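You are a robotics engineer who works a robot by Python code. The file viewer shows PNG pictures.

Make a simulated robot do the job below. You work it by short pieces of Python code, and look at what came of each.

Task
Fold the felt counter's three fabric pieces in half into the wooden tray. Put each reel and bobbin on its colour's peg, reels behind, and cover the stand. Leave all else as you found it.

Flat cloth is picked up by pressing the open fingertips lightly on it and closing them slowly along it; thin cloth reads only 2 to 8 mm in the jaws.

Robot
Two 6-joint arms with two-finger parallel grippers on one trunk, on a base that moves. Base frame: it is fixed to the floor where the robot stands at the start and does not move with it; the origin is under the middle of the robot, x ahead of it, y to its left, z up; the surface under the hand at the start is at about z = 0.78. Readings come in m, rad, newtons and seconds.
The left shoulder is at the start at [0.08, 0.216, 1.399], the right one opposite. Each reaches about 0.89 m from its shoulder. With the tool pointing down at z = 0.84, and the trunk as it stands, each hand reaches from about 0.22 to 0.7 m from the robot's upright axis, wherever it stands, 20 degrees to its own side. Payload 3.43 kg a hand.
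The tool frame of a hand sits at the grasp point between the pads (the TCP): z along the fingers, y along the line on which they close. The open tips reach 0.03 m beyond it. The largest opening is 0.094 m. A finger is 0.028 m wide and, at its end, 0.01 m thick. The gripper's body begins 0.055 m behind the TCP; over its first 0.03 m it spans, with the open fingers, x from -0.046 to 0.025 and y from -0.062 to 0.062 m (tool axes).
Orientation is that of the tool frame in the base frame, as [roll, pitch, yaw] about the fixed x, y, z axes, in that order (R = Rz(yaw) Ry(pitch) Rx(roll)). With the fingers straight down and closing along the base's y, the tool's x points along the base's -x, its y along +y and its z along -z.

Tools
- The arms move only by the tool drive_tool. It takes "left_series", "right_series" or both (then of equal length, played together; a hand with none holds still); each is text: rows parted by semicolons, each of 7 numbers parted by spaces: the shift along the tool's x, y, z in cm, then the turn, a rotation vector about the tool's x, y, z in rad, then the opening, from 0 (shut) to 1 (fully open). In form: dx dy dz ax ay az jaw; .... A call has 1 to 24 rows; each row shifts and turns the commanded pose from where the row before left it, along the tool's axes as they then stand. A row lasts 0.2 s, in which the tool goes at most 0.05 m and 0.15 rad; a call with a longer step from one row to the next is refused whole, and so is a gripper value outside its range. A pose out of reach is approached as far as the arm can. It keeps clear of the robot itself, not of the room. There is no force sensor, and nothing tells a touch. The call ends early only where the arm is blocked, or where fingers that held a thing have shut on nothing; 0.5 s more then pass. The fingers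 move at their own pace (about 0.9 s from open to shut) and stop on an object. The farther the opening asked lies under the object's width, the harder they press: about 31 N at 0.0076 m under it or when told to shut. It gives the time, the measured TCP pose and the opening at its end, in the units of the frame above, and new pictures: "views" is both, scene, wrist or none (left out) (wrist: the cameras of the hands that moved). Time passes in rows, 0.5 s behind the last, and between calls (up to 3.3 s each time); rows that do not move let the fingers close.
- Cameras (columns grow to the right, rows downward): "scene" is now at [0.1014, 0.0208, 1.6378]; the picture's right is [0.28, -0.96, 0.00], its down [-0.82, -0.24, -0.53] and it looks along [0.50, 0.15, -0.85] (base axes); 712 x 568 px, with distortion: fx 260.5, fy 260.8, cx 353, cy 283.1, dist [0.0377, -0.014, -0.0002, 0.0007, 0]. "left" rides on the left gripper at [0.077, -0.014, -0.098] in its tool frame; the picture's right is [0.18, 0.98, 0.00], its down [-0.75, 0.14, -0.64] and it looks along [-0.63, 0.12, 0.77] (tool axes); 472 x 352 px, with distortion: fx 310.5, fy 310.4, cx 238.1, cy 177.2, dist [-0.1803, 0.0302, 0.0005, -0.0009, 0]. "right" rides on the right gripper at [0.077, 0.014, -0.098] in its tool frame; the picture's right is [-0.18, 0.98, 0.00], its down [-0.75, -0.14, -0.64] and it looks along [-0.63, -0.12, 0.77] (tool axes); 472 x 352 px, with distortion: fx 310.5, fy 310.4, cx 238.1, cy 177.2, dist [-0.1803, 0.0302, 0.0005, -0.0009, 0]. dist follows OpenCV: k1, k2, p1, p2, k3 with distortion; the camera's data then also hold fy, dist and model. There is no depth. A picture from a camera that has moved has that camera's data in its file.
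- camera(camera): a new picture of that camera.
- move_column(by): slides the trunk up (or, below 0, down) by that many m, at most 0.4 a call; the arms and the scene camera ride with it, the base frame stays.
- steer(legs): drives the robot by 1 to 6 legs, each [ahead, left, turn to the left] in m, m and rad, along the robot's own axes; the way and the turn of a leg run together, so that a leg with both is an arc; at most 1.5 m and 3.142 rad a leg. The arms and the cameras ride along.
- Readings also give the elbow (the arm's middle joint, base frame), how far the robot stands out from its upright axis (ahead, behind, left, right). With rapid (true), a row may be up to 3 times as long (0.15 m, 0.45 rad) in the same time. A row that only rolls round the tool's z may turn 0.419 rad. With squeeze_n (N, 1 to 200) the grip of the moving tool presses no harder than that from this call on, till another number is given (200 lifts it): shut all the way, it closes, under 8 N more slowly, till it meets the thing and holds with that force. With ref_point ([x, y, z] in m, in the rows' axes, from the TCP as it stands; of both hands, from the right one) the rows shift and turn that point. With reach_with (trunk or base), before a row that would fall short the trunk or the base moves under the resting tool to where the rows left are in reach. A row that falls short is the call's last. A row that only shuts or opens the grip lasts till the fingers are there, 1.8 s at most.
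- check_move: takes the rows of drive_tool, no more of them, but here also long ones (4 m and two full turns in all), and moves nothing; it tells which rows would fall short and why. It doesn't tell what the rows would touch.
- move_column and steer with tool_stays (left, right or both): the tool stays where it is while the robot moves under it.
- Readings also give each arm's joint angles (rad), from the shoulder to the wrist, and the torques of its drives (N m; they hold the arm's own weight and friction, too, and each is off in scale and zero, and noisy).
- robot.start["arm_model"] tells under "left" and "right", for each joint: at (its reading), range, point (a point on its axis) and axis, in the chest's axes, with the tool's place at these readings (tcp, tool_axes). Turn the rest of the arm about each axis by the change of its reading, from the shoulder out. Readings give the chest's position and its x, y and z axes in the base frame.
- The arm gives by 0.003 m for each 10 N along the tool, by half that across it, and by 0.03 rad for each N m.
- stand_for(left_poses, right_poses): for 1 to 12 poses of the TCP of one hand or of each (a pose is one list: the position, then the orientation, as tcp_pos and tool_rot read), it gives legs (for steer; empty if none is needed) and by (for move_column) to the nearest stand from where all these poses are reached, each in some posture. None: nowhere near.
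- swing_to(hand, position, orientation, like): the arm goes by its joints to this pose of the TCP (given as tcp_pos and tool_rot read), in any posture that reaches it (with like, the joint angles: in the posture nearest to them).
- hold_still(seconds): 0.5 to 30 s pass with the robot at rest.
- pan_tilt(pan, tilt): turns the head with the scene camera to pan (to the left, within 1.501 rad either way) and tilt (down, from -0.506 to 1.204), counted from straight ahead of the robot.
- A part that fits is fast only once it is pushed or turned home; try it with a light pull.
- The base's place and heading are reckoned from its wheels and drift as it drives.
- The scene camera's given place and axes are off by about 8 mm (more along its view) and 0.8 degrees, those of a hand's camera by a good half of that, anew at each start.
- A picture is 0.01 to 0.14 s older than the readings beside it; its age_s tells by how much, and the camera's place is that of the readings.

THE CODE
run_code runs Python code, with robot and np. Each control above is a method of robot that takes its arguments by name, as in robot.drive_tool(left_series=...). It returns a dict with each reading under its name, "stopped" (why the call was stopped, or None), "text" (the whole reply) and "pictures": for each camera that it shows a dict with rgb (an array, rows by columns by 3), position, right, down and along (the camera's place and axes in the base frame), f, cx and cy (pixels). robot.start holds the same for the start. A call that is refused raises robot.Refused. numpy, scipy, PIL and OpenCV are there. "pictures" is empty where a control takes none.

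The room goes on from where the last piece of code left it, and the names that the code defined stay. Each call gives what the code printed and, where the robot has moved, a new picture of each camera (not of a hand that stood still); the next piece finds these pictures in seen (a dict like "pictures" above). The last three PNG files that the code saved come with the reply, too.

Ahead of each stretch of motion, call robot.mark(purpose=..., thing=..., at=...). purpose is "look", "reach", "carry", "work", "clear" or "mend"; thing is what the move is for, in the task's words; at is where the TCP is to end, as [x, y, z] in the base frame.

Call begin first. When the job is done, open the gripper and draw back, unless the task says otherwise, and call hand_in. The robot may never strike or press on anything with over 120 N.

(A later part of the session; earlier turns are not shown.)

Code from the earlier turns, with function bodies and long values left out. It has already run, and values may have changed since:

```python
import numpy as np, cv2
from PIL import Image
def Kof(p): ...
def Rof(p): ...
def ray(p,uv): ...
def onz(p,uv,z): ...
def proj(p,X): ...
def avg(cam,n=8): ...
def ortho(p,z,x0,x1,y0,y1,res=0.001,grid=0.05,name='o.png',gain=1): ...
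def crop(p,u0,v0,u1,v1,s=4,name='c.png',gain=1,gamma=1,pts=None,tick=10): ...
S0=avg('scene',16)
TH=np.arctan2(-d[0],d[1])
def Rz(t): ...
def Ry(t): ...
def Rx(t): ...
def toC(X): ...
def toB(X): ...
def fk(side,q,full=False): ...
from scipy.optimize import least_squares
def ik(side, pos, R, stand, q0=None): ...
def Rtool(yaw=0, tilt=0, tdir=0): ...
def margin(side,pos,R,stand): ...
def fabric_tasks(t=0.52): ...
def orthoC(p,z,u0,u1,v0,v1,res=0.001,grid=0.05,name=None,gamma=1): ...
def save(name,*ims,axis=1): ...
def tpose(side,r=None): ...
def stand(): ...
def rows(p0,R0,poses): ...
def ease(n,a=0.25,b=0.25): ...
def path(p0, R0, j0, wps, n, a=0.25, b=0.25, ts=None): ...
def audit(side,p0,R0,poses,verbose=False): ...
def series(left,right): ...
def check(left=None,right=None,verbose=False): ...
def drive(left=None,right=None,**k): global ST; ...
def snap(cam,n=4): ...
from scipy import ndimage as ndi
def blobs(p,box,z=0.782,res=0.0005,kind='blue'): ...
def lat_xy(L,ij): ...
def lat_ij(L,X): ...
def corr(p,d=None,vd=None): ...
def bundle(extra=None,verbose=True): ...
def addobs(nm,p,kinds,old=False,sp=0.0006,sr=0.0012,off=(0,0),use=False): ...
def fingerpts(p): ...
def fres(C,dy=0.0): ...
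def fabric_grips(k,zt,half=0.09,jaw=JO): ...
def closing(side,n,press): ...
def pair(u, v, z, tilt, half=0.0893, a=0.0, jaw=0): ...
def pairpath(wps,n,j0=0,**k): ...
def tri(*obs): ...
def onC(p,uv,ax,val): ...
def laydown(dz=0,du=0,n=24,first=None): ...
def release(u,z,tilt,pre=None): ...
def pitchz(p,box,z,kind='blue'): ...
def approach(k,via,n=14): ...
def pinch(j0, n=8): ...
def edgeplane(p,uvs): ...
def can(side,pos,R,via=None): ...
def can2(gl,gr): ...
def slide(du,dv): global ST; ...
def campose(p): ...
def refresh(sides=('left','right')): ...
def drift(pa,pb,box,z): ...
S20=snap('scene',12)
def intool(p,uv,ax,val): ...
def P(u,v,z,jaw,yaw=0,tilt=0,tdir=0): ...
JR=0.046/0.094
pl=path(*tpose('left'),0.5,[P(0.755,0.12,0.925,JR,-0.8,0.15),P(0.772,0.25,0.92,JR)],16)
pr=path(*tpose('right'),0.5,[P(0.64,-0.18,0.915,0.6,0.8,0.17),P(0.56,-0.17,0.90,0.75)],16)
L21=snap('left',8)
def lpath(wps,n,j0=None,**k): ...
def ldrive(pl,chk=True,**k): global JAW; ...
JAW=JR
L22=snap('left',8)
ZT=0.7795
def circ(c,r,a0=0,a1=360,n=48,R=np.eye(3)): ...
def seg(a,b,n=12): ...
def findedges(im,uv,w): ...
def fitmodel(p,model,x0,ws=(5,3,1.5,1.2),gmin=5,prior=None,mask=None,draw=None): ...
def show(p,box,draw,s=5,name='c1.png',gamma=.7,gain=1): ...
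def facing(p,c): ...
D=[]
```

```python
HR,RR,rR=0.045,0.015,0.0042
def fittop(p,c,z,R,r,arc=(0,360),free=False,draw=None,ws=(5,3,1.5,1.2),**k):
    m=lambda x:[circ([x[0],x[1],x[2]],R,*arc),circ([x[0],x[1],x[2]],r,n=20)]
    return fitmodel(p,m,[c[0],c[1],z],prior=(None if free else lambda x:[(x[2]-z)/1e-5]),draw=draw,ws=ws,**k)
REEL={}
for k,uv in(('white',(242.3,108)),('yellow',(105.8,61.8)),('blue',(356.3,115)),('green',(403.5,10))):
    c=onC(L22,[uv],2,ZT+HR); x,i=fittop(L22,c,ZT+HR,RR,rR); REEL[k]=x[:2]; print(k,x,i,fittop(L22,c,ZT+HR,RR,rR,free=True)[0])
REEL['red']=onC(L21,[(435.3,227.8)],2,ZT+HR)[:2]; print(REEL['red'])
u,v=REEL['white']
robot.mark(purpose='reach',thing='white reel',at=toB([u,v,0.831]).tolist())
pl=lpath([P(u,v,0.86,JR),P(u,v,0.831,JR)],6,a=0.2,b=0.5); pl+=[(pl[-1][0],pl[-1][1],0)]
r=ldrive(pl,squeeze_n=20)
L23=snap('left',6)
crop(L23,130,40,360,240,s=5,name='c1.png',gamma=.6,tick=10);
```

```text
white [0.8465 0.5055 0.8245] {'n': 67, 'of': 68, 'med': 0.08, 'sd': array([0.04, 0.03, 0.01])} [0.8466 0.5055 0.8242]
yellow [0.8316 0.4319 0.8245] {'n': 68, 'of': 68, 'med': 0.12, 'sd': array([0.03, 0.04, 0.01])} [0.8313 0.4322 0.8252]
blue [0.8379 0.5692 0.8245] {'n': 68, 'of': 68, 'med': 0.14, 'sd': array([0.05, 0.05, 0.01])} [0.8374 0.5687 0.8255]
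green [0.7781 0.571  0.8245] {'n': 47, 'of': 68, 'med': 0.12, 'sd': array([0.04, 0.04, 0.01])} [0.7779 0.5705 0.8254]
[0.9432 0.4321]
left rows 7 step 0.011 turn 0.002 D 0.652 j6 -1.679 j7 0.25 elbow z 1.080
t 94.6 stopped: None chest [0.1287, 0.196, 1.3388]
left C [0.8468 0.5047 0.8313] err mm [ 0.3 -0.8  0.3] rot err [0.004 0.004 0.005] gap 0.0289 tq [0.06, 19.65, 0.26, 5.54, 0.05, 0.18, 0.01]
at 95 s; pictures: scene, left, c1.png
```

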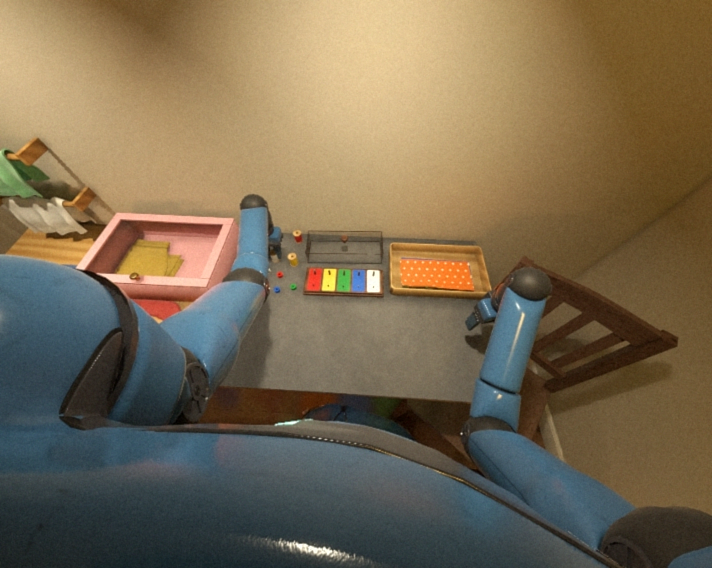

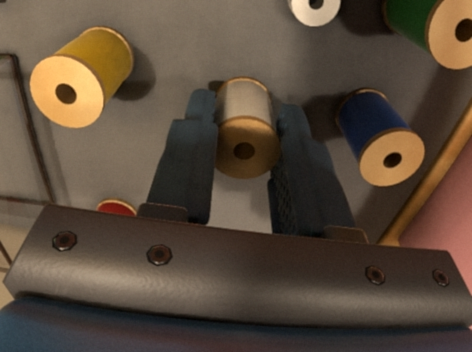

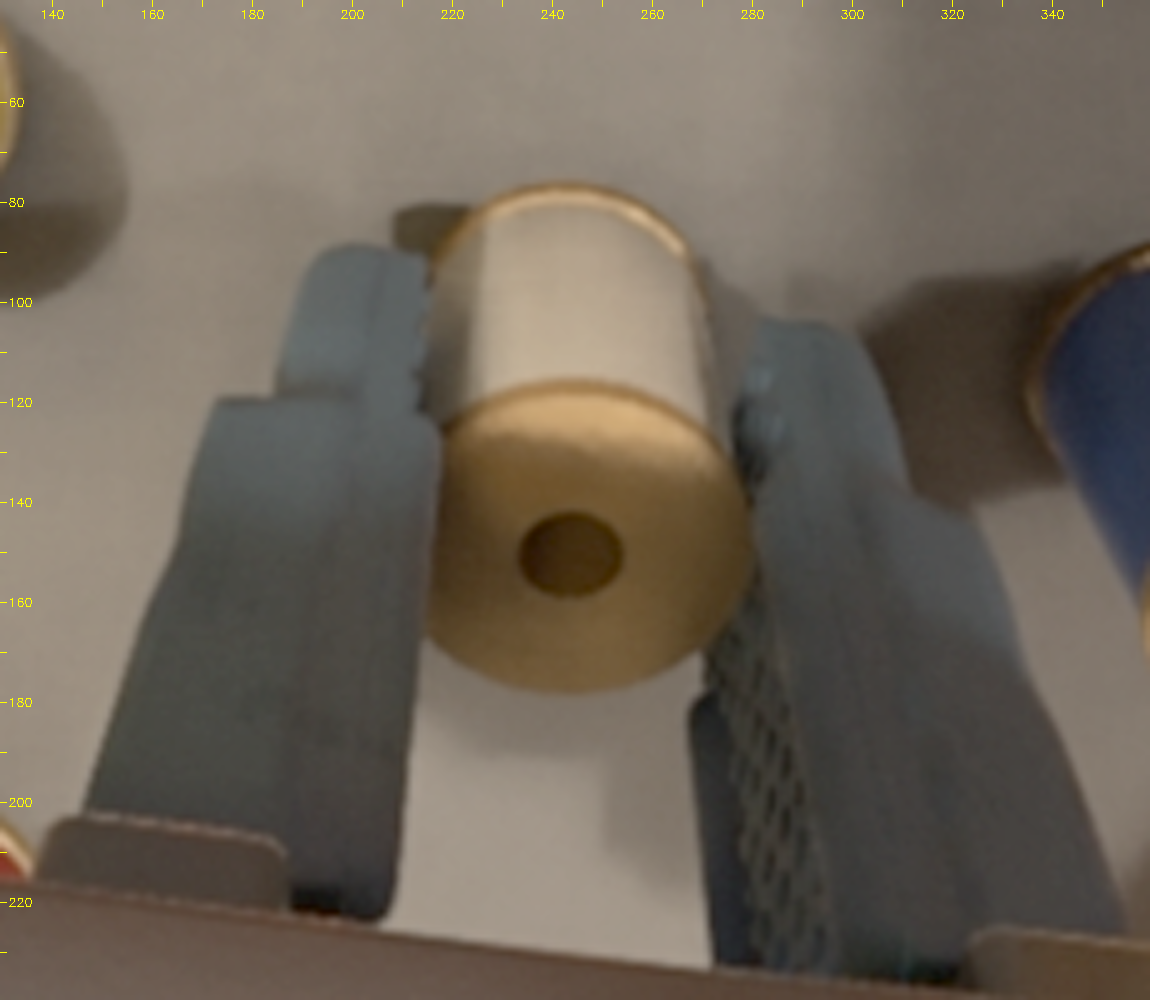

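```python
c=onC(L23,[(243.7,150.3)],2,ZT+HR); D=[]
xw,i=fittop(L23,c,ZT+HR,RR,rR,arc=(-55,55),draw=D); print(xw,i)
def toolC(p):
    t,R=campose(p); return toC(t),Rz(TH).T@R
t,R=toolC(L23); HELD=R.T@(xw-t); print('top centre in tool',HELD*1000)
for k,uv in(('yellow',(65.5,93.7)),('blue',(392.5,160))):
    c=onC(L23,[uv],2,ZT+HR); print(k,*fittop(L23,c,ZT+HR,RR,rR),fittop(L23,c,ZT+HR,RR,rR,free=True)[0])
robot.mark(purpose='carry',thing='white reel',at=toB([0.7835,0.131,0.848]).tolist())
r=ldrive(lpath([P(0.8455,0.503,0.868,0),P(0.815,0.45,0.898,0),P(0.787,0.30,0.895,0),P(0.7835,0.131,0.882,0)],18,a=0.25,b=0.3,ts=[0,0.16,0.34,0.64,1]))
L24=snap('left',8)
crop(L24,0,0,472,250,s=3,name='c1.png',gamma=.7,tick=20);
```

```text
[0.8456 0.5042 0.8245] {'n': 64, 'of': 68, 'med': 0.1, 'sd': array([0.03, 0.05, 0.01])}
top centre in tool [ 0.7177 -0.7122  6.6589]
yellow [0.8315 0.4323 0.8245] {'n': 68, 'of': 68, 'med': 0.12, 'sd': array([0.03, 0.03, 0.01])} [0.8313 0.4325 0.8248]
blue [0.8377 0.5694 0.8245] {'n': 68, 'of': 68, 'med': 0.09, 'sd': array([0.03, 0.03, 0.01])} [0.8376 0.5692 0.8248]
left rows 18 step 0.038 turn 0.003 D 0.651 j6 -1.911 j7 0.44 elbow z 1.030
t 98.8 stopped: None chest [0.1288, 0.196, 1.3388]
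left C [0.7825 0.1311 0.8826] err mm [-1.   0.1  0.6] rot err [-0.004  0.002 -0.001] gap 0.0289 tq [0.76, 17.93, 0.47, 5.84, 0.01, -0.08, 0.0]
at 99 s; pictures: scene, left, c1.png
```

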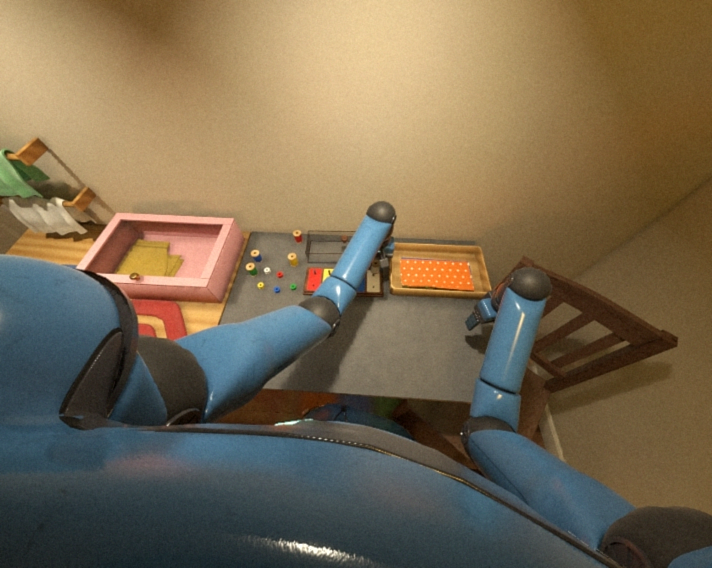

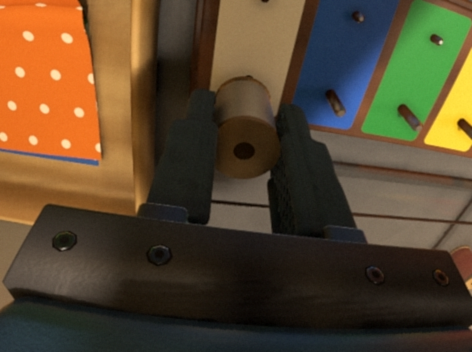

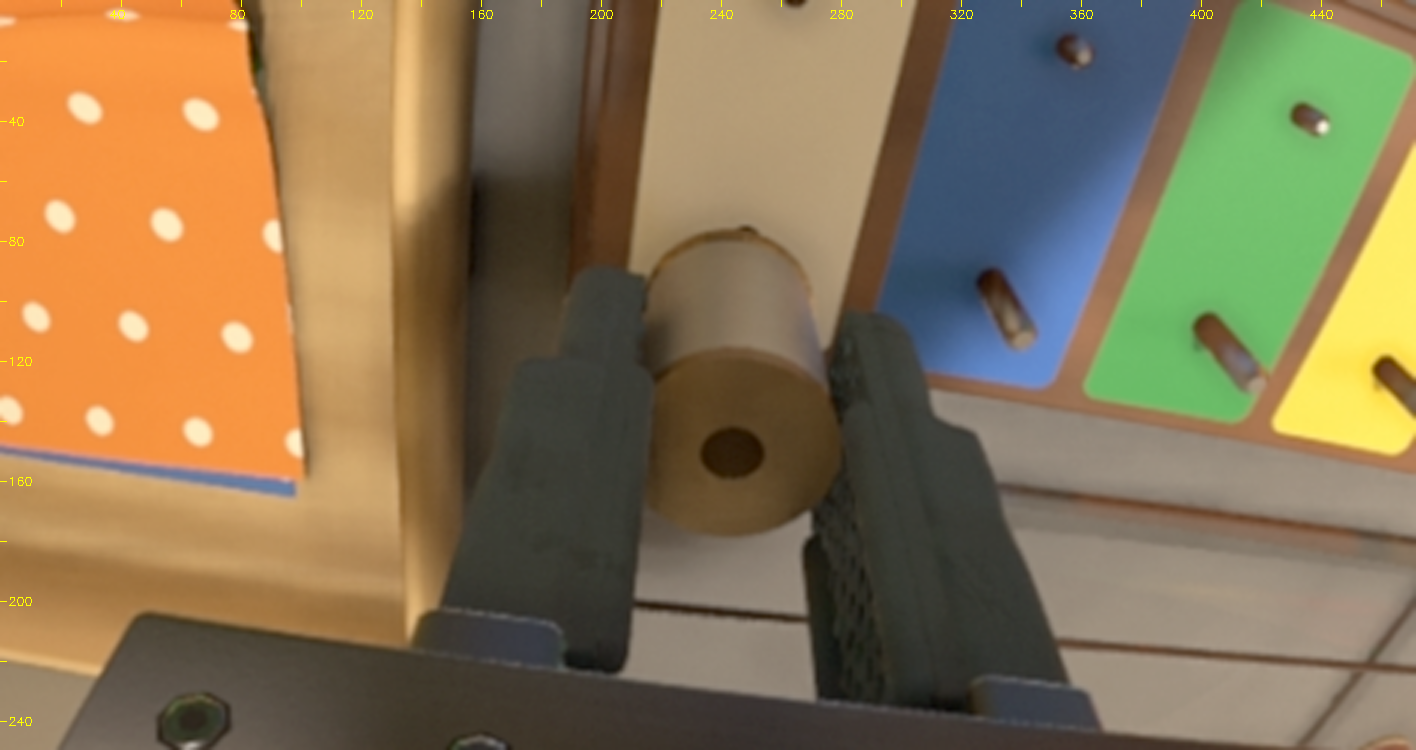

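```python
def handmask(p,held=None,pad=4):
    side=p['cam']; t,R=campose(p); g=p['ST'][side+'_finger_gap']/2; q=corr(p); M=np.zeros(p['rgb'].shape[:2],np.uint8)
    def hull(X):
        uv=proj(q,t+np.array(X)@R.T); cv2.fillConvexPoly(M,cv2.convexHull(uv.round().astype(np.int32)),1)
    for s in(1,-1):
        hull([(x,s*(g+y)-0.0008,z) for x in(-0.014,0.014) for y in(-0.001,0.011) for z in(0.03,0)])
        hull([(x,s*(g+y)-0.0008,z) for x in(-0.014,0.014) for y in(-0.003,0.016) for z in(0.002,-0.05)])
    cv2.fillConvexPoly(M,np.array([(0,260),(42,200),(472,240),(472,352),(0,352)],np.int32),1)
    if held is not None: hull(held)
    M=cv2.dilate(M,np.ones((2*pad+1,2*pad+1),np.uint8))
    return lambda uv:M[np.clip(uv[:,1].round().astype(int),0,351),np.clip(uv[:,0].round().astype(int),0,471)]==0
COLS=['white','blue','green','yellow','red']
# u0 v0 ang z pitch w a1 a0 rpeg hpeg ab rb hb
SP=np.array([0.7805,0.238,0.027,0.796,0.053,0.0228,0.0235,-0.072,0.003,0.027,-0.0505,0.0022,0.009])
def s2c(S,a,b,dz=0):
    c,s=np.cos(S[2]),np.sin(S[2]); return np.array([S[0]+c*a-s*b,S[1]+s*a+c*b,S[3]+dz])
def pegpos(S,col,kind): return s2c(S,0 if kind=='reel' else S[10],(COLS.index(col)-2)*S[4])
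def pegcurves(c,r,h,o,top=True):
    a=np.degrees(np.arctan2(o[1]-c[1],o[0]-c[0])); n=np.array([-np.sin(np.radians(a)),np.cos(np.radians(a)),0])
    out=[circ(c,r,a-75,a+75,7)]+[seg(c+s*r*n+[0,0,0.001],c+s*r*n+[0,0,h-0.003],8 if h>0.015 else 3) for s in(1,-1)]
    if top: out.append(circ(c+[0,0,h],r*0.8,a+130,a+230,4))
    return out
def standcurves(S,o,skip=()):
    C=[]
    for k,col in enumerate(COLS):
        b=(k-2)*S[4]
        for s in(1,-1): C.append(seg(s2c(S,S[7]+0.005,b+s*S[5]),s2c(S,S[6]-0.005,b+s*S[5]),22))
        for a in(S[6],S[7]): C.append(seg(s2c(S,a,b-S[5]+0.005),s2c(S,a,b+S[5]-0.005),14))
        if (col,'reel') not in skip: C+=pegcurves(pegpos(S,col,'reel'),S[8],S[9],o)
        if (col,'bobbin') not in skip: C+=pegcurves(pegpos(S,col,'bobbin'),S[11],S[12],o)
    return C
def cyl(c,r,h): return np.r_[circ(c,r,n=16),circ(np.array(c)+[0,0,h],r,n=16)]
def fitstand(views,S0,ws=(4,2.5,1.5,1.2),verbose=True):
    nv=len(views); x=np.r_[S0,np.zeros(6*nv)]; n=len(S0)
    cam=lambda i,x:corr(views[i]['p'],None,x[n+6*i:n+6*i+6])
    for w in ws:
        data=[]
        for i,V in enumerate(views):
            q=cam(i,x); o=toC(corr(V['p'])['position']); im=V['p']['rgb'].astype(np.float32)
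            E=[findedges(im,proj(q,toB(c)),w) for c in standcurves(x[:n],o,V.get('skip',()))]
            pts,nr,g=[np.concatenate([e[k] for e in E]) for k in range(3)]; ok=(g>5)&V['mask'](pts); data.append((o,pts,nr,ok))
        def f(x):
            r=[]
            for i,V in enumerate(views):
                o,pts,nr,ok=data[i]
                r.append((((proj(cam(i,x),toB(np.concatenate(standcurves(x[:n],o,V.get('skip',())))))-pts)*nr).sum(1))[ok]/0.3)
            return np.r_[np.concatenate(r),(x[n:].reshape(-1,6)/([0.0005]*3+[0.001]*3)).ravel(),(x[:n]-S0)/0.01]
        s=least_squares(f,x,loss='soft_l1',x_scale=0.001); x=s.x
    sd=np.sqrt(np.diag(np.linalg.inv(s.jac.T@s.jac)))
    if verbose: print('S',x[:n].round(5).tolist()); print('sd',(sd[:n]*1000).round(2)); print((x[n:].reshape(-1,6)*1000).round(2),'med',np.median(abs(s.fun))*.3,[int(d[3].sum()) for d in data])
    return x[:n],[cam(i,x) for i in range(nv)],data
VIEWS=[dict(p=L21,mask=handmask(L21)),dict(p=L24,mask=handmask(L24,cyl(HELD,RR,HR)),skip=[('white','reel')])]
SP,cams,data=fitstand(VIEWS,SP)
def showq(q,box,X,s=4,gamma=.7,gain=1):
    u0,v0,u1,v1=box; im=crop(q,u0,v0,u1,v1,s=s,name=None,gamma=gamma,gain=gain).copy()
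    for u,v in proj(q,toB(X)): cv2.circle(im,(int((u-u0+.5)*s),int((v-v0+.5)*s)),1,(255,0,255),-1)
    return im
save('c1.png',showq(cams[0],(80,0,440,110),np.concatenate(standcurves(SP,data[0][0]))),showq(cams[1],(112,0,472,160),np.concatenate(standcurves(SP,data[1][0]))),axis=0)
```

```text
Traceback (most recent call last):
  File "code49", line 54, in <module>
    SP,cams,data=fitstand(VIEWS,SP)
                 ~~~~~~~~^^^^^^^^^^
  File "code49", line 49, in fitstand
    s=least_squares(f,x,loss='soft_l1',x_scale=0.001); x=s.x
  File "code49", line 47, in f
    r.append((((proj(cam(i,x),toB(np.concatenate(standcurves(x[:n],o,V.get('skip',())))))-pts)*nr).sum(1))[ok]/0.3)
                ~~~~~~~~~~~~~~~~~~~~~~~~~~~~~~~~~~~~~~~~~~~~~~~~~~~~~~~~~~~~~~~~~~~~~~~~~^~~~
ValueError: operands could not be broadcast together with shapes (530,2) (580,2)
at 99 s; pictures: none, as the robot has not moved
```

```python
def pegcurves(c,r,h,o,top=True,m=8):
    a=np.degrees(np.arctan2(o[1]-c[1],o[0]-c[0])); n=np.array([-np.sin(np.radians(a)),np.cos(np.radians(a)),0])
    out=[circ(c,r,a-75,a+75,7)]+[seg(c+s*r*n+[0,0,0.001],c+s*r*n+[0,0,h-0.003],m) for s in(1,-1)]
    if top: out.append(circ(c+[0,0,h],r*0.8,a+130,a+230,4))
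    return out
def standcurves(S,o,skip=()):
    C=[]
    for k,col in enumerate(COLS):
        b=(k-2)*S[4]
        for s in(1,-1): C.append(seg(s2c(S,S[7]+0.005,b+s*S[5]),s2c(S,S[6]-0.005,b+s*S[5]),22))
        for a in(S[6],S[7]): C.append(seg(s2c(S,a,b-S[5]+0.005),s2c(S,a,b+S[5]-0.005),14))
        if (col,'reel') not in skip: C+=pegcurves(pegpos(S,col,'reel'),S[8],S[9],o)
        if (col,'bobbin') not in skip: C+=pegcurves(pegpos(S,col,'bobbin'),S[11],S[12],o,m=3)
    return C
def showq(q,box,X,s=4,gamma=.7,gain=1):
    u0,v0,u1,v1=box; im=crop(q,u0,v0,u1,v1,s=s,name=None,gamma=gamma,gain=gain).copy()
    for u,v in proj(q,toB(X)): cv2.circle(im,(int((u-u0+.5)*s),int((v-v0+.5)*s)),1,(255,0,255),-1)
    return im
SP1,cams,data=fitstand(VIEWS,SP)
save('c1.png',showq(cams[0],(80,0,440,110),np.concatenate(standcurves(SP1,data[0][0]))),showq(cams[1],(112,0,472,160),np.concatenate(standcurves(SP1,data[1][0]))),axis=0)
```

```text
S [0.77722, 0.2378, 0.02788, 0.80249, 0.05203, 0.02237, 0.02319, -0.06747, 0.00313, 0.02486, -0.04902, 0.00236, 0.00455]
sd [0.66 0.62 0.79 1.4  0.35 0.15 0.17 0.47 0.03 0.21 0.34 0.04 0.22]
[[-0.06  0.07 -0.05  0.74  0.78 -0.1 ]
 [ 0.04 -0.03  0.04  0.51  0.59  0.08]] med 0.10891393435550945 [389, 271]
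at 99 s; pictures: c1.png
```

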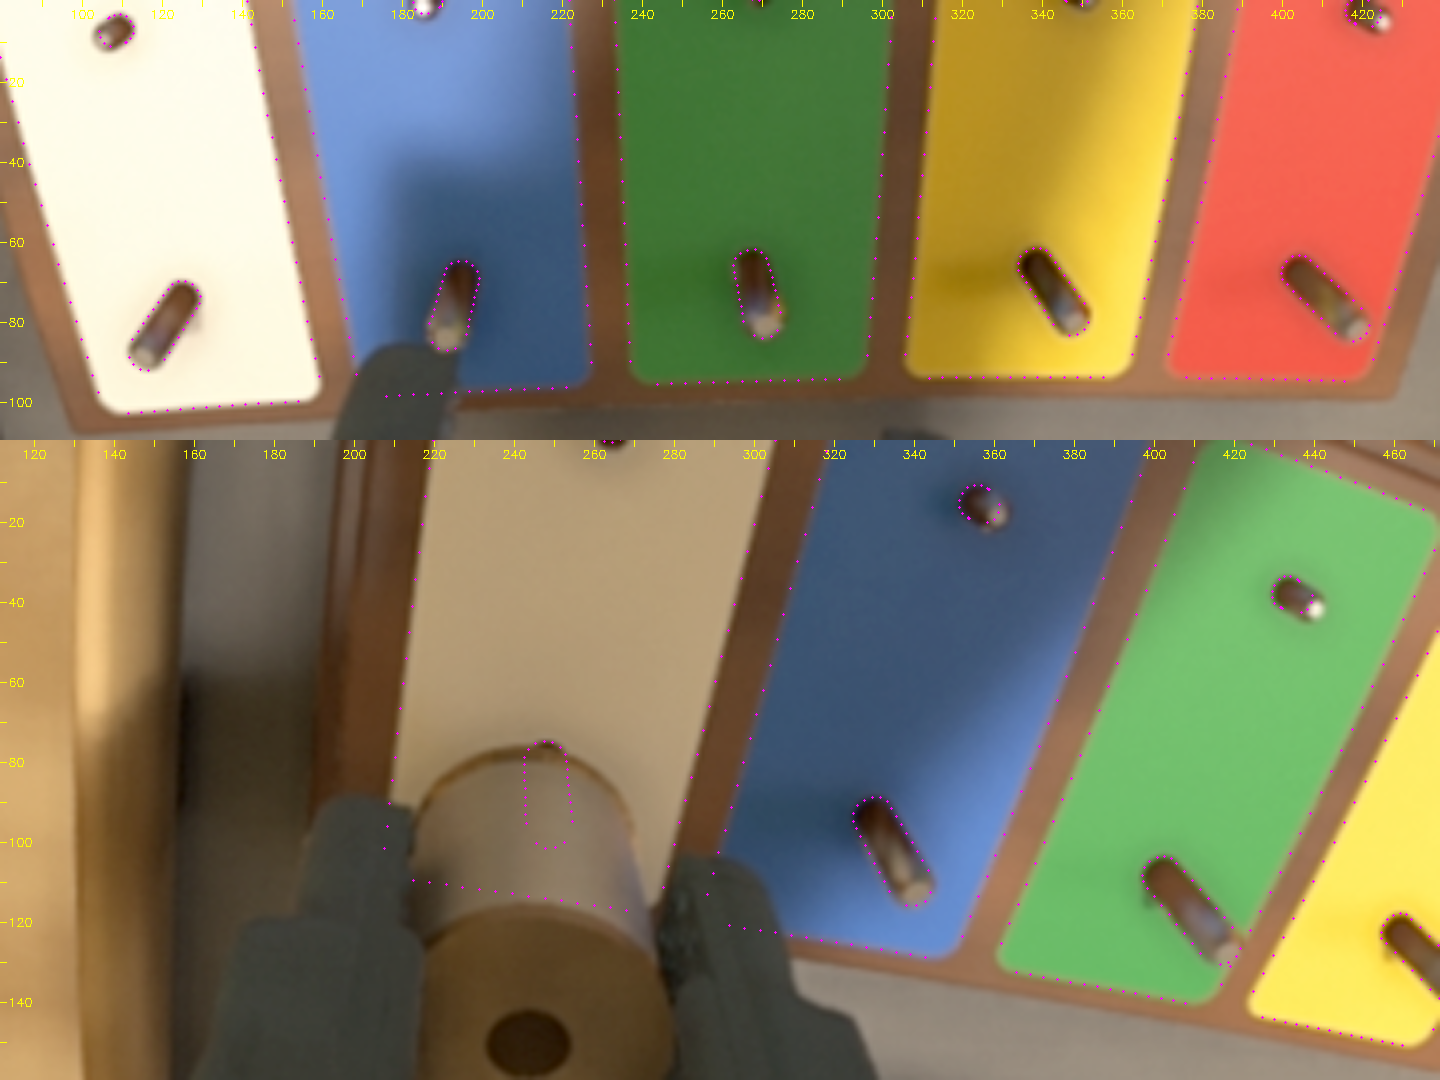

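```python
SP=SP1.copy(); SP[12]=0.008
def fitheld_reel(p,top0,axis0=np.array([0,0,1.]),draw=None):
    # top centre and axis (top->bottom) in the tool frame; depth along the axis kept from the pick
    t,R=toolC(p); o=toC(corr(p)['position'])
    def geo(x):
        ax=axis0+np.r_[x[3:5],0]/HR; ax=ax/np.linalg.norm(ax); top=t+R@x[:3]; w=-(R@ax)
        e1=o-top; e1-=w*(e1@w); e1/=np.linalg.norm(e1); return top,top-w*HR,np.c_[e1,np.cross(w,e1),w]
    def m(x):
        top,bot,B=geo(x)
        return [circ(top,RR,125,235,24,B),circ(top,rR,n=24,R=B),circ(top,RR,-45,45,10,B),circ(bot+B[:,2]*0.002,RR,-55,55,24,B)]
    x,i=fitmodel(p,m,np.r_[top0,0,0],ws=(4,2,1.2,1.0),gmin=3,prior=lambda x:np.r_[(x[2]-top0[2])/0.0001,x[3:5]/0.002],draw=draw)
    return x,geo(x),i
D=[];x,g,i=fitheld_reel(L23,HELD,draw=D); print(x*1000,g[0],g[1],i); a=show(L23,(200,65,295,185),D,s=7,name=None,gamma=.55)
D=[];x,g,i=fitheld_reel(L24,HELD,draw=D); print(x*1000,g[0],g[1],i); b=show(L24,(200,65,295,185),D,s=7,name=None,gamma=.55)
save('c1.png',a,b)
def locstand(p,mask,skip=(),S=None,verbose=True,draw=None):
    S=SP if S is None else S; o=toC(corr(p)['position'])
    def SS(x): T=S.copy(); T[:4]=x; return T
    x,i=fitmodel(p,lambda x:standcurves(SS(x),o,skip),S[:4],ws=(4,2,1.2),mask=mask,prior=lambda x:(x-S[:4])/[0.002,0.002,0.003,0.0007],draw=draw)
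    if verbose: print('stand shift mm',((x-S[:4])*1000).round(2),i)
    return SS(x)
Sx=locstand(L24,VIEWS[1]['mask'],[('white','reel')]); print(pegpos(Sx,'white','reel'),'need',(pegpos(Sx,'white','reel')-g[1])*1000)
```

```text
[-0.099  -0.5426  7.7746 -0.8064  0.0756] [0.8464 0.5044 0.8234] [0.847  0.5045 0.7784] {'n': 81, 'of': 82, 'med': 0.15, 'sd': array([0.12, 0.07, 0.16, 0.08, 0.13])}
[ 0.5102 -0.8504  6.6701  0.0603 -0.0557] [0.7815 0.1304 0.876 ] [0.7813 0.1302 0.831 ] {'n': 77, 'of': 82, 'med': 0.16, 'sd': array([0.08, 0.06, 0.09, 0.09, 0.11])}
stand shift mm [ 0.07 -0.06  0.38 -0.11] {'n': 274, 'of': 553, 'med': 0.13, 'sd': array([0.03, 0.04, 0.58, 0.07])}
[0.7802 0.1337 0.8024] need [ -1.0991   3.4804 -28.6219]
at 99 s; pictures: c1.png
```

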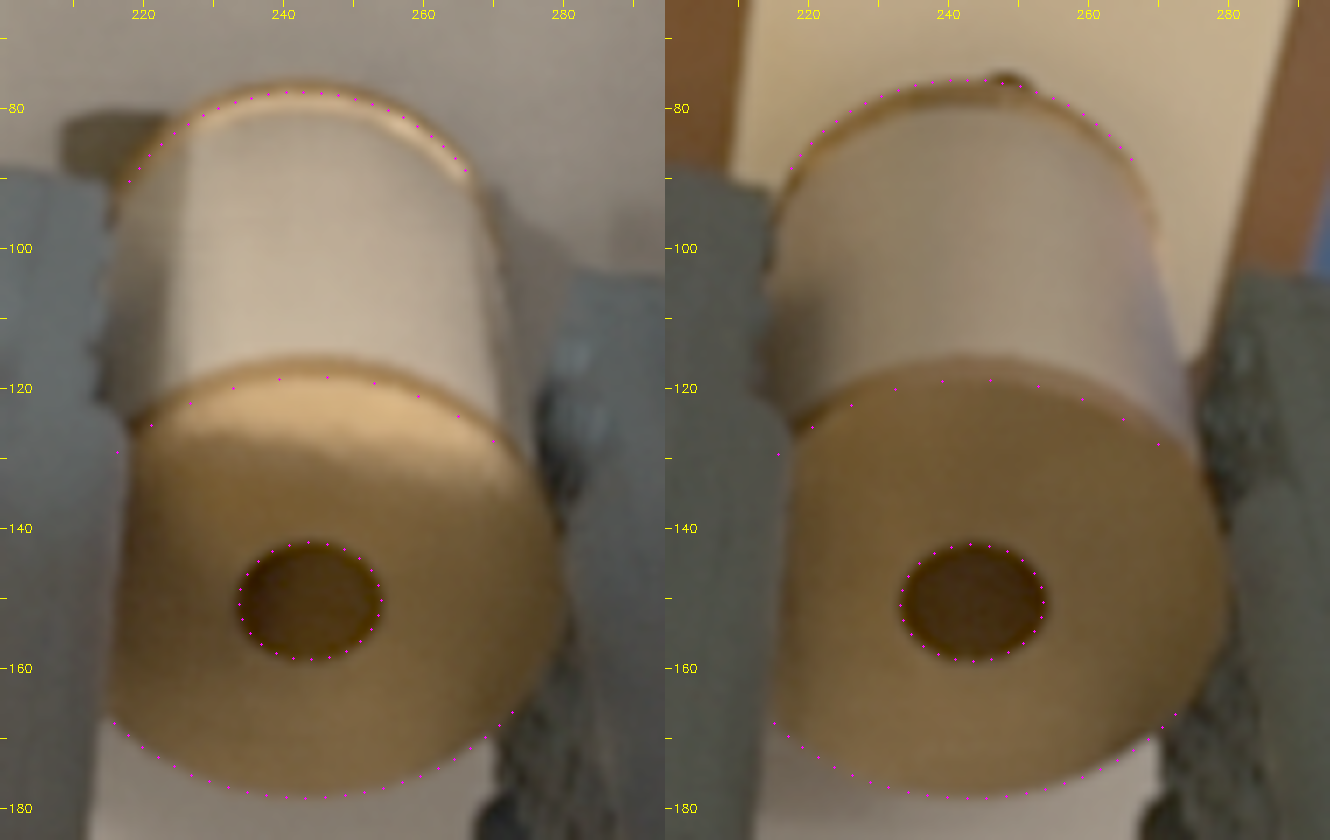

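```python
def rel(steps,jaw=None):
    p,R=tpose('left'); return [(p+toB(np.array(s[:3],float)),R,(JAW if jaw is None else jaw) if len(s)<4 else s[3]) for s in steps]
du,dv=-0.0011,0.0035
r=ldrive(rel([(du*.5,dv*.5,-0.0003),(du,dv,-0.001),(du,dv,-0.003),(du,dv,-0.006),(du,dv,-0.009)]),chk=False)
L25=snap('left',6)
D=[];x,g,i=fitheld_reel(L25,HELD,draw=D); print(x*1000,g[1],i)
Sx=locstand(L25,handmask(L25,cyl(HELD,RR,HR)),[('white','reel')]); print('need',(pegpos(Sx,'white','reel')-g[1])*1000)
```

```text
t 100.0 stopped: None chest [0.1288, 0.196, 1.3388]
left C [0.782  0.1347 0.8735] err mm [ 0.6  0.1 -0.1] rot err [ 0.002 -0.    -0.   ] gap 0.0289 tq [0.82, 18.3, 0.4, 5.95, -0.1, 0.01, 0.01]
[ 0.4738 -0.8442  6.6864  0.1157 -0.0756] [0.7808 0.134  0.8217] {'n': 80, 'of': 82, 'med': 0.13, 'sd': array([0.08, 0.06, 0.1 , 0.08, 0.11])}
stand shift mm [ 0.52 -0.1   0.99 -0.46] {'n': 274, 'of': 553, 'med': 0.12, 'sd': array([0.03, 0.04, 0.6 , 0.06])}
need [ -0.0813  -0.325  -19.7084]
at 100 s; pictures: scene, left
```

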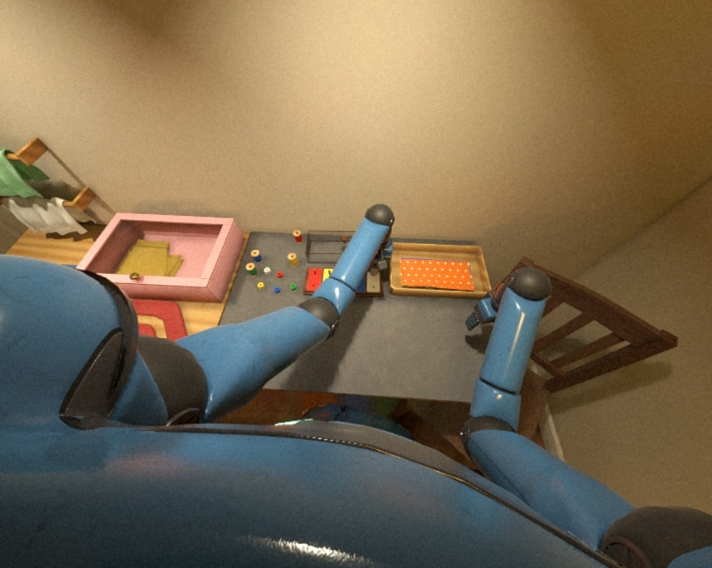

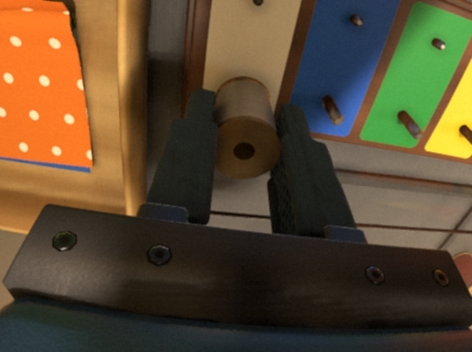

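```python
r=ldrive(rel([(0,-0.0001,-0.005),(0,-0.0002,-0.012),(0,-0.0002,-0.018),(0,-0.0002,-0.021)]),chk=False)
L26=snap('left',2)
x,g,i=fitheld_reel(L26,HELD); print(x*1000,g[1])
JR=0.044/0.094
def letgo(jo,up=0.034):
    p,R=tpose('left'); return [(p,R,jo)],(p+np.array([0,0,up]),R,jo)
def fetch(u,v,z,jo,jg,zt=0.888,n=18,R=None,zh=None,up=0.034,via=None):
    # open, rise, travel, sink round the next thing
    first,top=letgo(jo,up); p,R0=tpose('left'); c=toC(p); R=Rtool() if R is None else R
    zh=z+0.034 if zh is None else zh
    via=via or [(toB([c[0]+(u-c[0])*f,c[1]+(v-c[1])*f,zt]),Rk,jg) for f,Rk in((0.2,R0),(0.8,R))]
    wps=[top]+via+[(toB([u,v,zh]),R,jg),(toB([u,v,z]),R,jg)]
    return first+path(p,R0,jo,wps,n,a=0.12,b=0.15,ts=[0,0.17,0.31,0.62,0.78,1])
REEL['blue']=np.array([0.8377,0.5694])
u,v=REEL['blue']
pl=fetch(u+0.0005,v+0.0007,0.831,JR,JR,zt=0.893,n=22); pl+=[(pl[-1][0],pl[-1][1],0)]
audit('left',*tpose('left'),pl,True)
```

```text
t 101.0 stopped: None chest [0.1287, 0.196, 1.3388]
left C [0.7821 0.1344 0.8532] err mm [ 0.  -0.1  0.7] rot err [ 0.     0.002 -0.   ] gap 0.0289 tq [0.34, 17.88, 0.2, 4.74, -0.16, 0.17, 0.05]
[ 0.5697 -0.8261  6.6446  0.0223 -0.0791] [0.781  0.1336 0.8016]
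[0.7821 0.1344 0.8532] [-0.2   0.57  0.    1.13  0.   -1.7   0.43] 0.615
[0.7821 0.1344 0.858 ] [-0.2   0.57  0.    1.14  0.   -1.72  0.43] 0.612
[0.7821 0.1344 0.8675] [-0.2   0.57  0.    1.17  0.   -1.75  0.43] 0.608
[0.7821 0.1344 0.8786] [-0.2   0.58  0.    1.2   0.   -1.78  0.43] 0.603
[0.7821 0.1344 0.8858] [-0.2   0.58  0.    1.22  0.   -1.8   0.43] 0.6
[0.7832 0.143  0.8894] [-0.19  0.57  0.    1.24  0.   -1.82  0.42] 0.597
[0.7876 0.1771 0.8919] [-0.13  0.54  0.    1.29  0.   -1.84  0.35] 0.588
[0.7928 0.2178 0.893 ] [-0.05  0.52  0.    1.34  0.   -1.86  0.28] 0.58
[0.7978 0.2561 0.893 ] [ 0.02  0.51  0.    1.36  0.   -1.87  0.21] 0.576
[0.8034 0.2996 0.893 ] [ 0.11  0.5   0.    1.37  0.   -1.87  0.12] 0.574
[0.8093 0.3459 0.893 ] [ 0.2   0.51  0.    1.36  0.   -1.87  0.03] 0.576
[0.8153 0.3922 0.893 ] [ 0.28  0.53  0.    1.32  0.   -1.85 -0.06] 0.582
[0.8209 0.4358 0.893 ] [ 0.36  0.56  0.    1.27  0.   -1.83 -0.14] 0.591
[0.8258 0.4741 0.893 ] [ 0.43  0.59  0.    1.21  0.   -1.81 -0.2 ] 0.601
[0.8303 0.509  0.8903] [ 0.49  0.63  0.    1.13 -0.   -1.77 -0.26] 0.614
[0.8349 0.5442 0.8806] [ 0.55  0.69  0.    1.01 -0.   -1.7  -0.32] 0.631
[0.8378 0.5672 0.8692] [ 0.58  0.73  0.    0.9  -0.   -1.63 -0.35] 0.645
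[0.8382 0.5701 0.8604] [ 0.59  0.74  0.    0.85 -0.   -1.59 -0.36] 0.65
[0.8382 0.5701 0.8523] [ 0.59  0.74  0.    0.82 -0.   -1.56 -0.36] 0.653
[0.8382 0.5701 0.8445] [ 0.59  0.75  0.    0.79 -0.   -1.53 -0.36] 0.657
[0.8382 0.5701 0.8376] [ 0.59  0.75  0.    0.75 -0.   -1.51 -0.36] 0.66
[0.8382 0.5701 0.8332] [ 0.59  0.76  0.    0.73 -0.   -1.49 -0.36] 0.662
[0.8382 0.5701 0.831 ] [ 0.59  0.76  0.    0.72 -0.   -1.48 -0.36] 0.663
[0.8382 0.5701 0.831 ] [ 0.59  0.76  0.    0.72 -0.   -1.48 -0.36] 0.663
left rows 24 step 0.047 turn 0.001 D 0.663 j6 -1.873 j7 0.43 elbow z 1.040
at 101 s; pictures: scene, left
```

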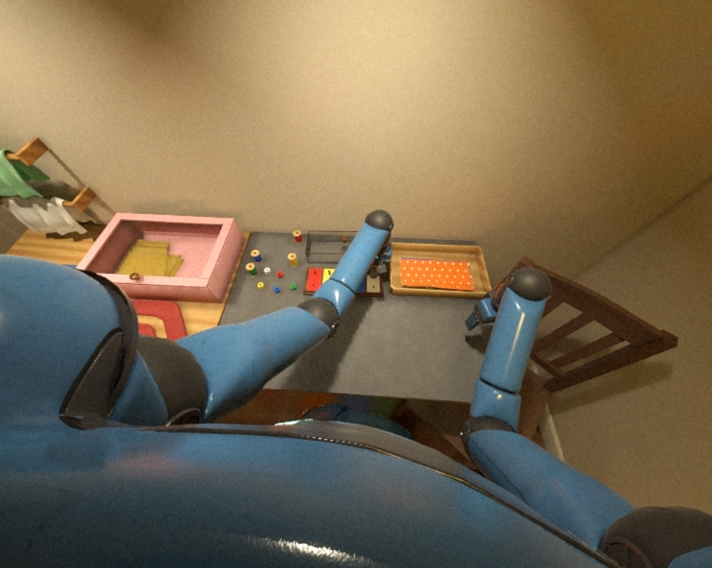

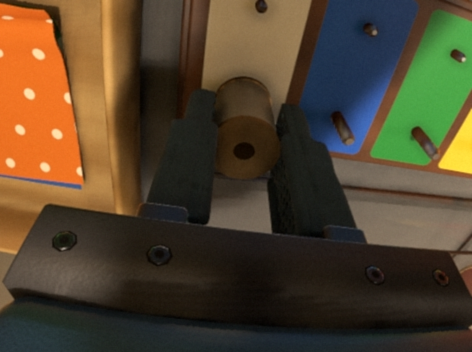

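```python
save('c1.png',crop(S0,170,180,250,270,s=7,name=None),crop(S20,180,205,260,295,s=7,name=None),axis=1)
print('cover corner top',tri((L21,(442.5,160.7)),(L22,(2,71))),'bottom',tri((L21,(413,122)),(L22,(54.5,36))))
print('pink foot',onC(L22,[(381,200),(420,140),(470,70)],2,0.78))
```

```text
cover corner top (array([0.8354, 0.3809, 0.8396]), [0.1, 0.1]) bottom (array([0.8355, 0.3807, 0.7817]), [0.5, 0.5])
pink foot [[0.9349 0.6528 0.78  ]
 [0.867  0.6546 0.78  ]
 [0.8026 0.664  0.78  ]]
at 101 s; pictures: c1.png
```

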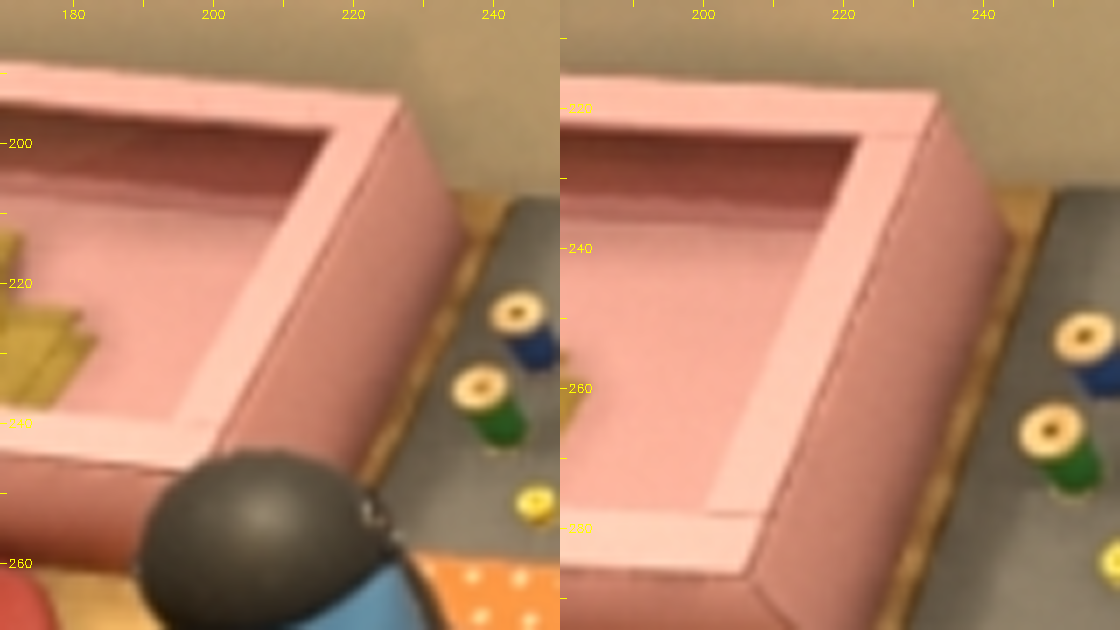

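```python
print(tri((S0,(226.5,193.5)),(S20,(233.3,218))),tri((S0,(198,247)),(S20,(206,286.5))))
def marked(first_n,pl,thing_done,thing_next,**k):
    robot.mark(purpose='reach',thing=thing_next,at=pl[-1][0].tolist()); return ldrive(pl,**k)
robot.mark(purpose='clear',thing='white reel',at=pl[3][0].tolist())
r=ldrive(pl[:1],chk=False)
pl=fetch(u+0.0005,v+0.0007,0.8315,JR,JR,zt=0.893,n=23)[1:]; pl+=[(pl[-1][0],pl[-1][1],0)]
robot.mark(purpose='reach',thing='blue reel',at=pl[-1][0].tolist())
r=ldrive(pl)
L27=snap('left',4); S27=snap('scene',6)
crop(S27,290,222,392,302,s=10,name='c3.png',tick=5);
```

```text
(array([0.9526, 0.6608, 0.8763]), [0.5, 0.5]) (array([0.6565, 0.6561, 0.8776]), [0.4, 0.4])
t 101.8 stopped: None chest [0.1289, 0.196, 1.3387]
left C [0.7823 0.1343 0.8528] err mm [ 0.2 -0.1 -0.4] rot err [-0.    -0.002  0.   ] gap 0.0437 tq [0.61, 17.84, 0.4, 5.85, -0.07, -0.03, 0.04]
left rows 24 step 0.045 turn 0.000 D 0.662 j6 -1.872 j7 0.43 elbow z 1.039
t 108.0 stopped: None chest [0.1289, 0.1961, 1.3388]
left C [0.8381 0.5709 0.8316] err mm [-0.1  0.8  0.1] rot err [-0.004 -0.002 -0.002] gap 0.0289 tq [0.58, 20.55, 0.23, 5.47, -0.08, -0.12, 0.05]
at 108 s; pictures: scene, left, c3.png
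```

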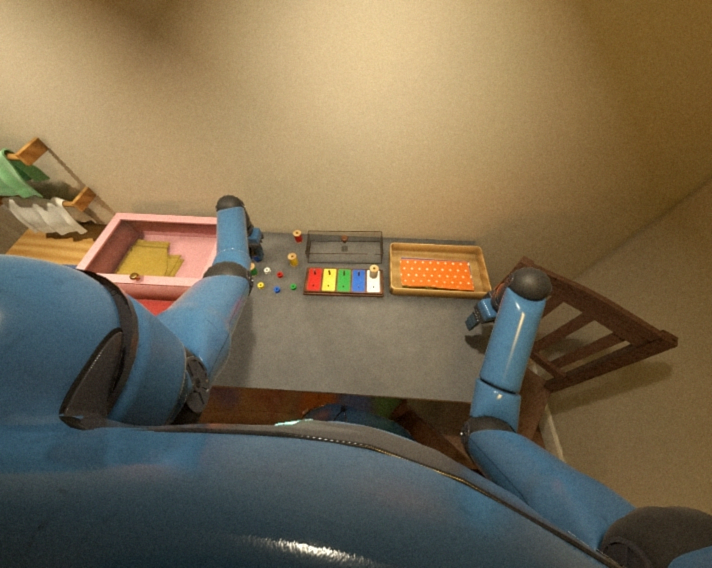

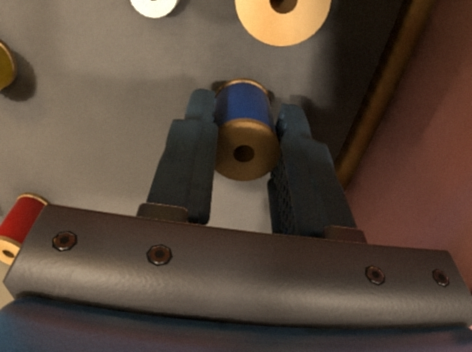

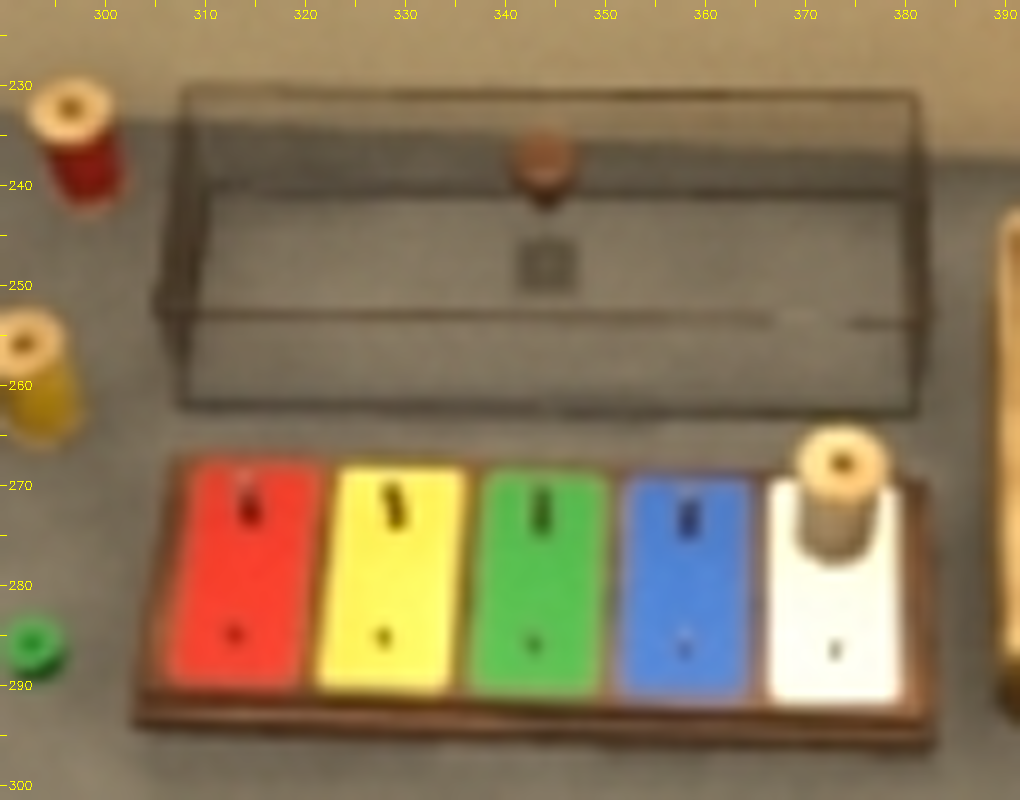

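```python
SP[3]=0.8018; SP[0]=0.7777; SP[4]=0.05215
SP[5:12]*=0.05215/0.05203
DONE=[('white','reel')]
def held_from_pick(p,uv=None):
    t,R=toolC(p); c0=t+np.array([0,0,0]); c0[2]=ZT+HR
    c=c0 if uv is None else onC(p,[uv],2,ZT+HR)
    x,i=fittop(p,c,ZT+HR,RR,rR,arc=(-55,55),ws=(6,3,1.5,1.2)); H=R.T@(x-t); print('held top in tool',H*1000,i); return H,R.T@np.array([0,0,-1.])
def placedmask(p,base):
    q=corr(p); M=np.zeros(p['rgb'].shape[:2],np.uint8)
    for col,kind in DONE:
        X=cyl(pegpos(SP,col,kind),*((0.0165,0.046) if kind=='reel' else (0.012,0.012))); uv=proj(q,toB(X))
        if abs(uv).max()<2000: cv2.fillConvexPoly(M,cv2.convexHull(uv.round().astype(np.int32)),1)
    M=cv2.dilate(M,np.ones((5,5),np.uint8))
    return lambda uv:base(uv)&(M[np.clip(uv[:,1].round().astype(int),0,351),np.clip(uv[:,0].round().astype(int),0,471)]==0)
def over_peg(col,H,ax,R,zb):
    b=pegpos(SP,col,'reel'); b[2]=zb; return toB(b)-R@(H+ax*HR)
def carry_reel(col,n=16):
    p,R=tpose('left'); c=toC(p); e=toC(over_peg(col,HELD,AX,R,0.8305)); zt=e[2]+0.012
    robot.mark(purpose='carry',thing=col+' reel',at=toB(e-[0,0,0.029]).tolist())
    wps=[(toB([c[0]-0.001,c[1]-0.002,c[2]+0.035]),R,0),(toB([0.55*c[0]+0.45*e[0],c[1]+0.18*(e[1]-c[1]),zt]),R,0),(toB([e[0]+0.002,c[1]+0.62*(e[1]-c[1]),zt-0.001]),R,0),(toB(e),R,0)]
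    return ldrive(lpath(wps,n,a=0.25,b=0.3,ts=[0,0.18,0.36,0.66,1]))
def need_reel(col,name='c1.png'):
    p=snap('left',6); D=[]
    x,g,i=fitheld_reel(p,HELD,AX,draw=D); print('held',x*1000,'bottom',g[1],i)
    Sx=locstand(p,placedmask(p,handmask(p,np.r_[circ(HELD,RR*1.05),circ(HELD+AX*HR,RR*1.05)])),DONE+[(col,'reel')],draw=D)
    d=pegpos(Sx,col,'reel')-g[1]; print('need mm',d*1000)
    show(p,(20,0,460,190),[(np.zeros((0,3)),None)]+D,s=3,name=name,gamma=.6); return d,p
HELD,AX=held_from_pick(L27,(243.7,153.3))
r=carry_reel('blue')
d,L28=need_reel('blue')
```

```text
held top in tool [-1.0521 -0.5842  7.1446] {'n': 64, 'of': 68, 'med': 0.09, 'sd': array([0.03, 0.05, 0.01])}
left rows 16 step 0.048 turn 0.000 D 0.660 j6 -1.919 j7 0.36 elbow z 1.024
t 111.7 stopped: None chest [0.1288, 0.196, 1.3388]
left C [0.7782 0.1856 0.881 ] err mm [ 0.2 -0.7 -1.6] rot err [ 0.003 -0.     0.002] gap 0.0289 tq [1.05, 16.79, 0.55, 5.84, 0.02, -0.1, -0.03]
held [-0.3638 -0.761   6.0376  0.3883 -0.7285] bottom [0.778  0.1844 0.8301] {'n': 79, 'of': 82, 'med': 0.14, 'sd': array([0.18, 0.08, 0.2 , 0.13, 0.12])}
stand shift mm [ 0.11 -0.02  0.17  0.3 ] {'n': 313, 'of': 526, 'med': 0.11, 'sd': array([0.04, 0.03, 0.54, 0.05])}
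need mm [  1.266    1.2508 -27.9776]
at 112 s; pictures: scene, left, c1.png
```

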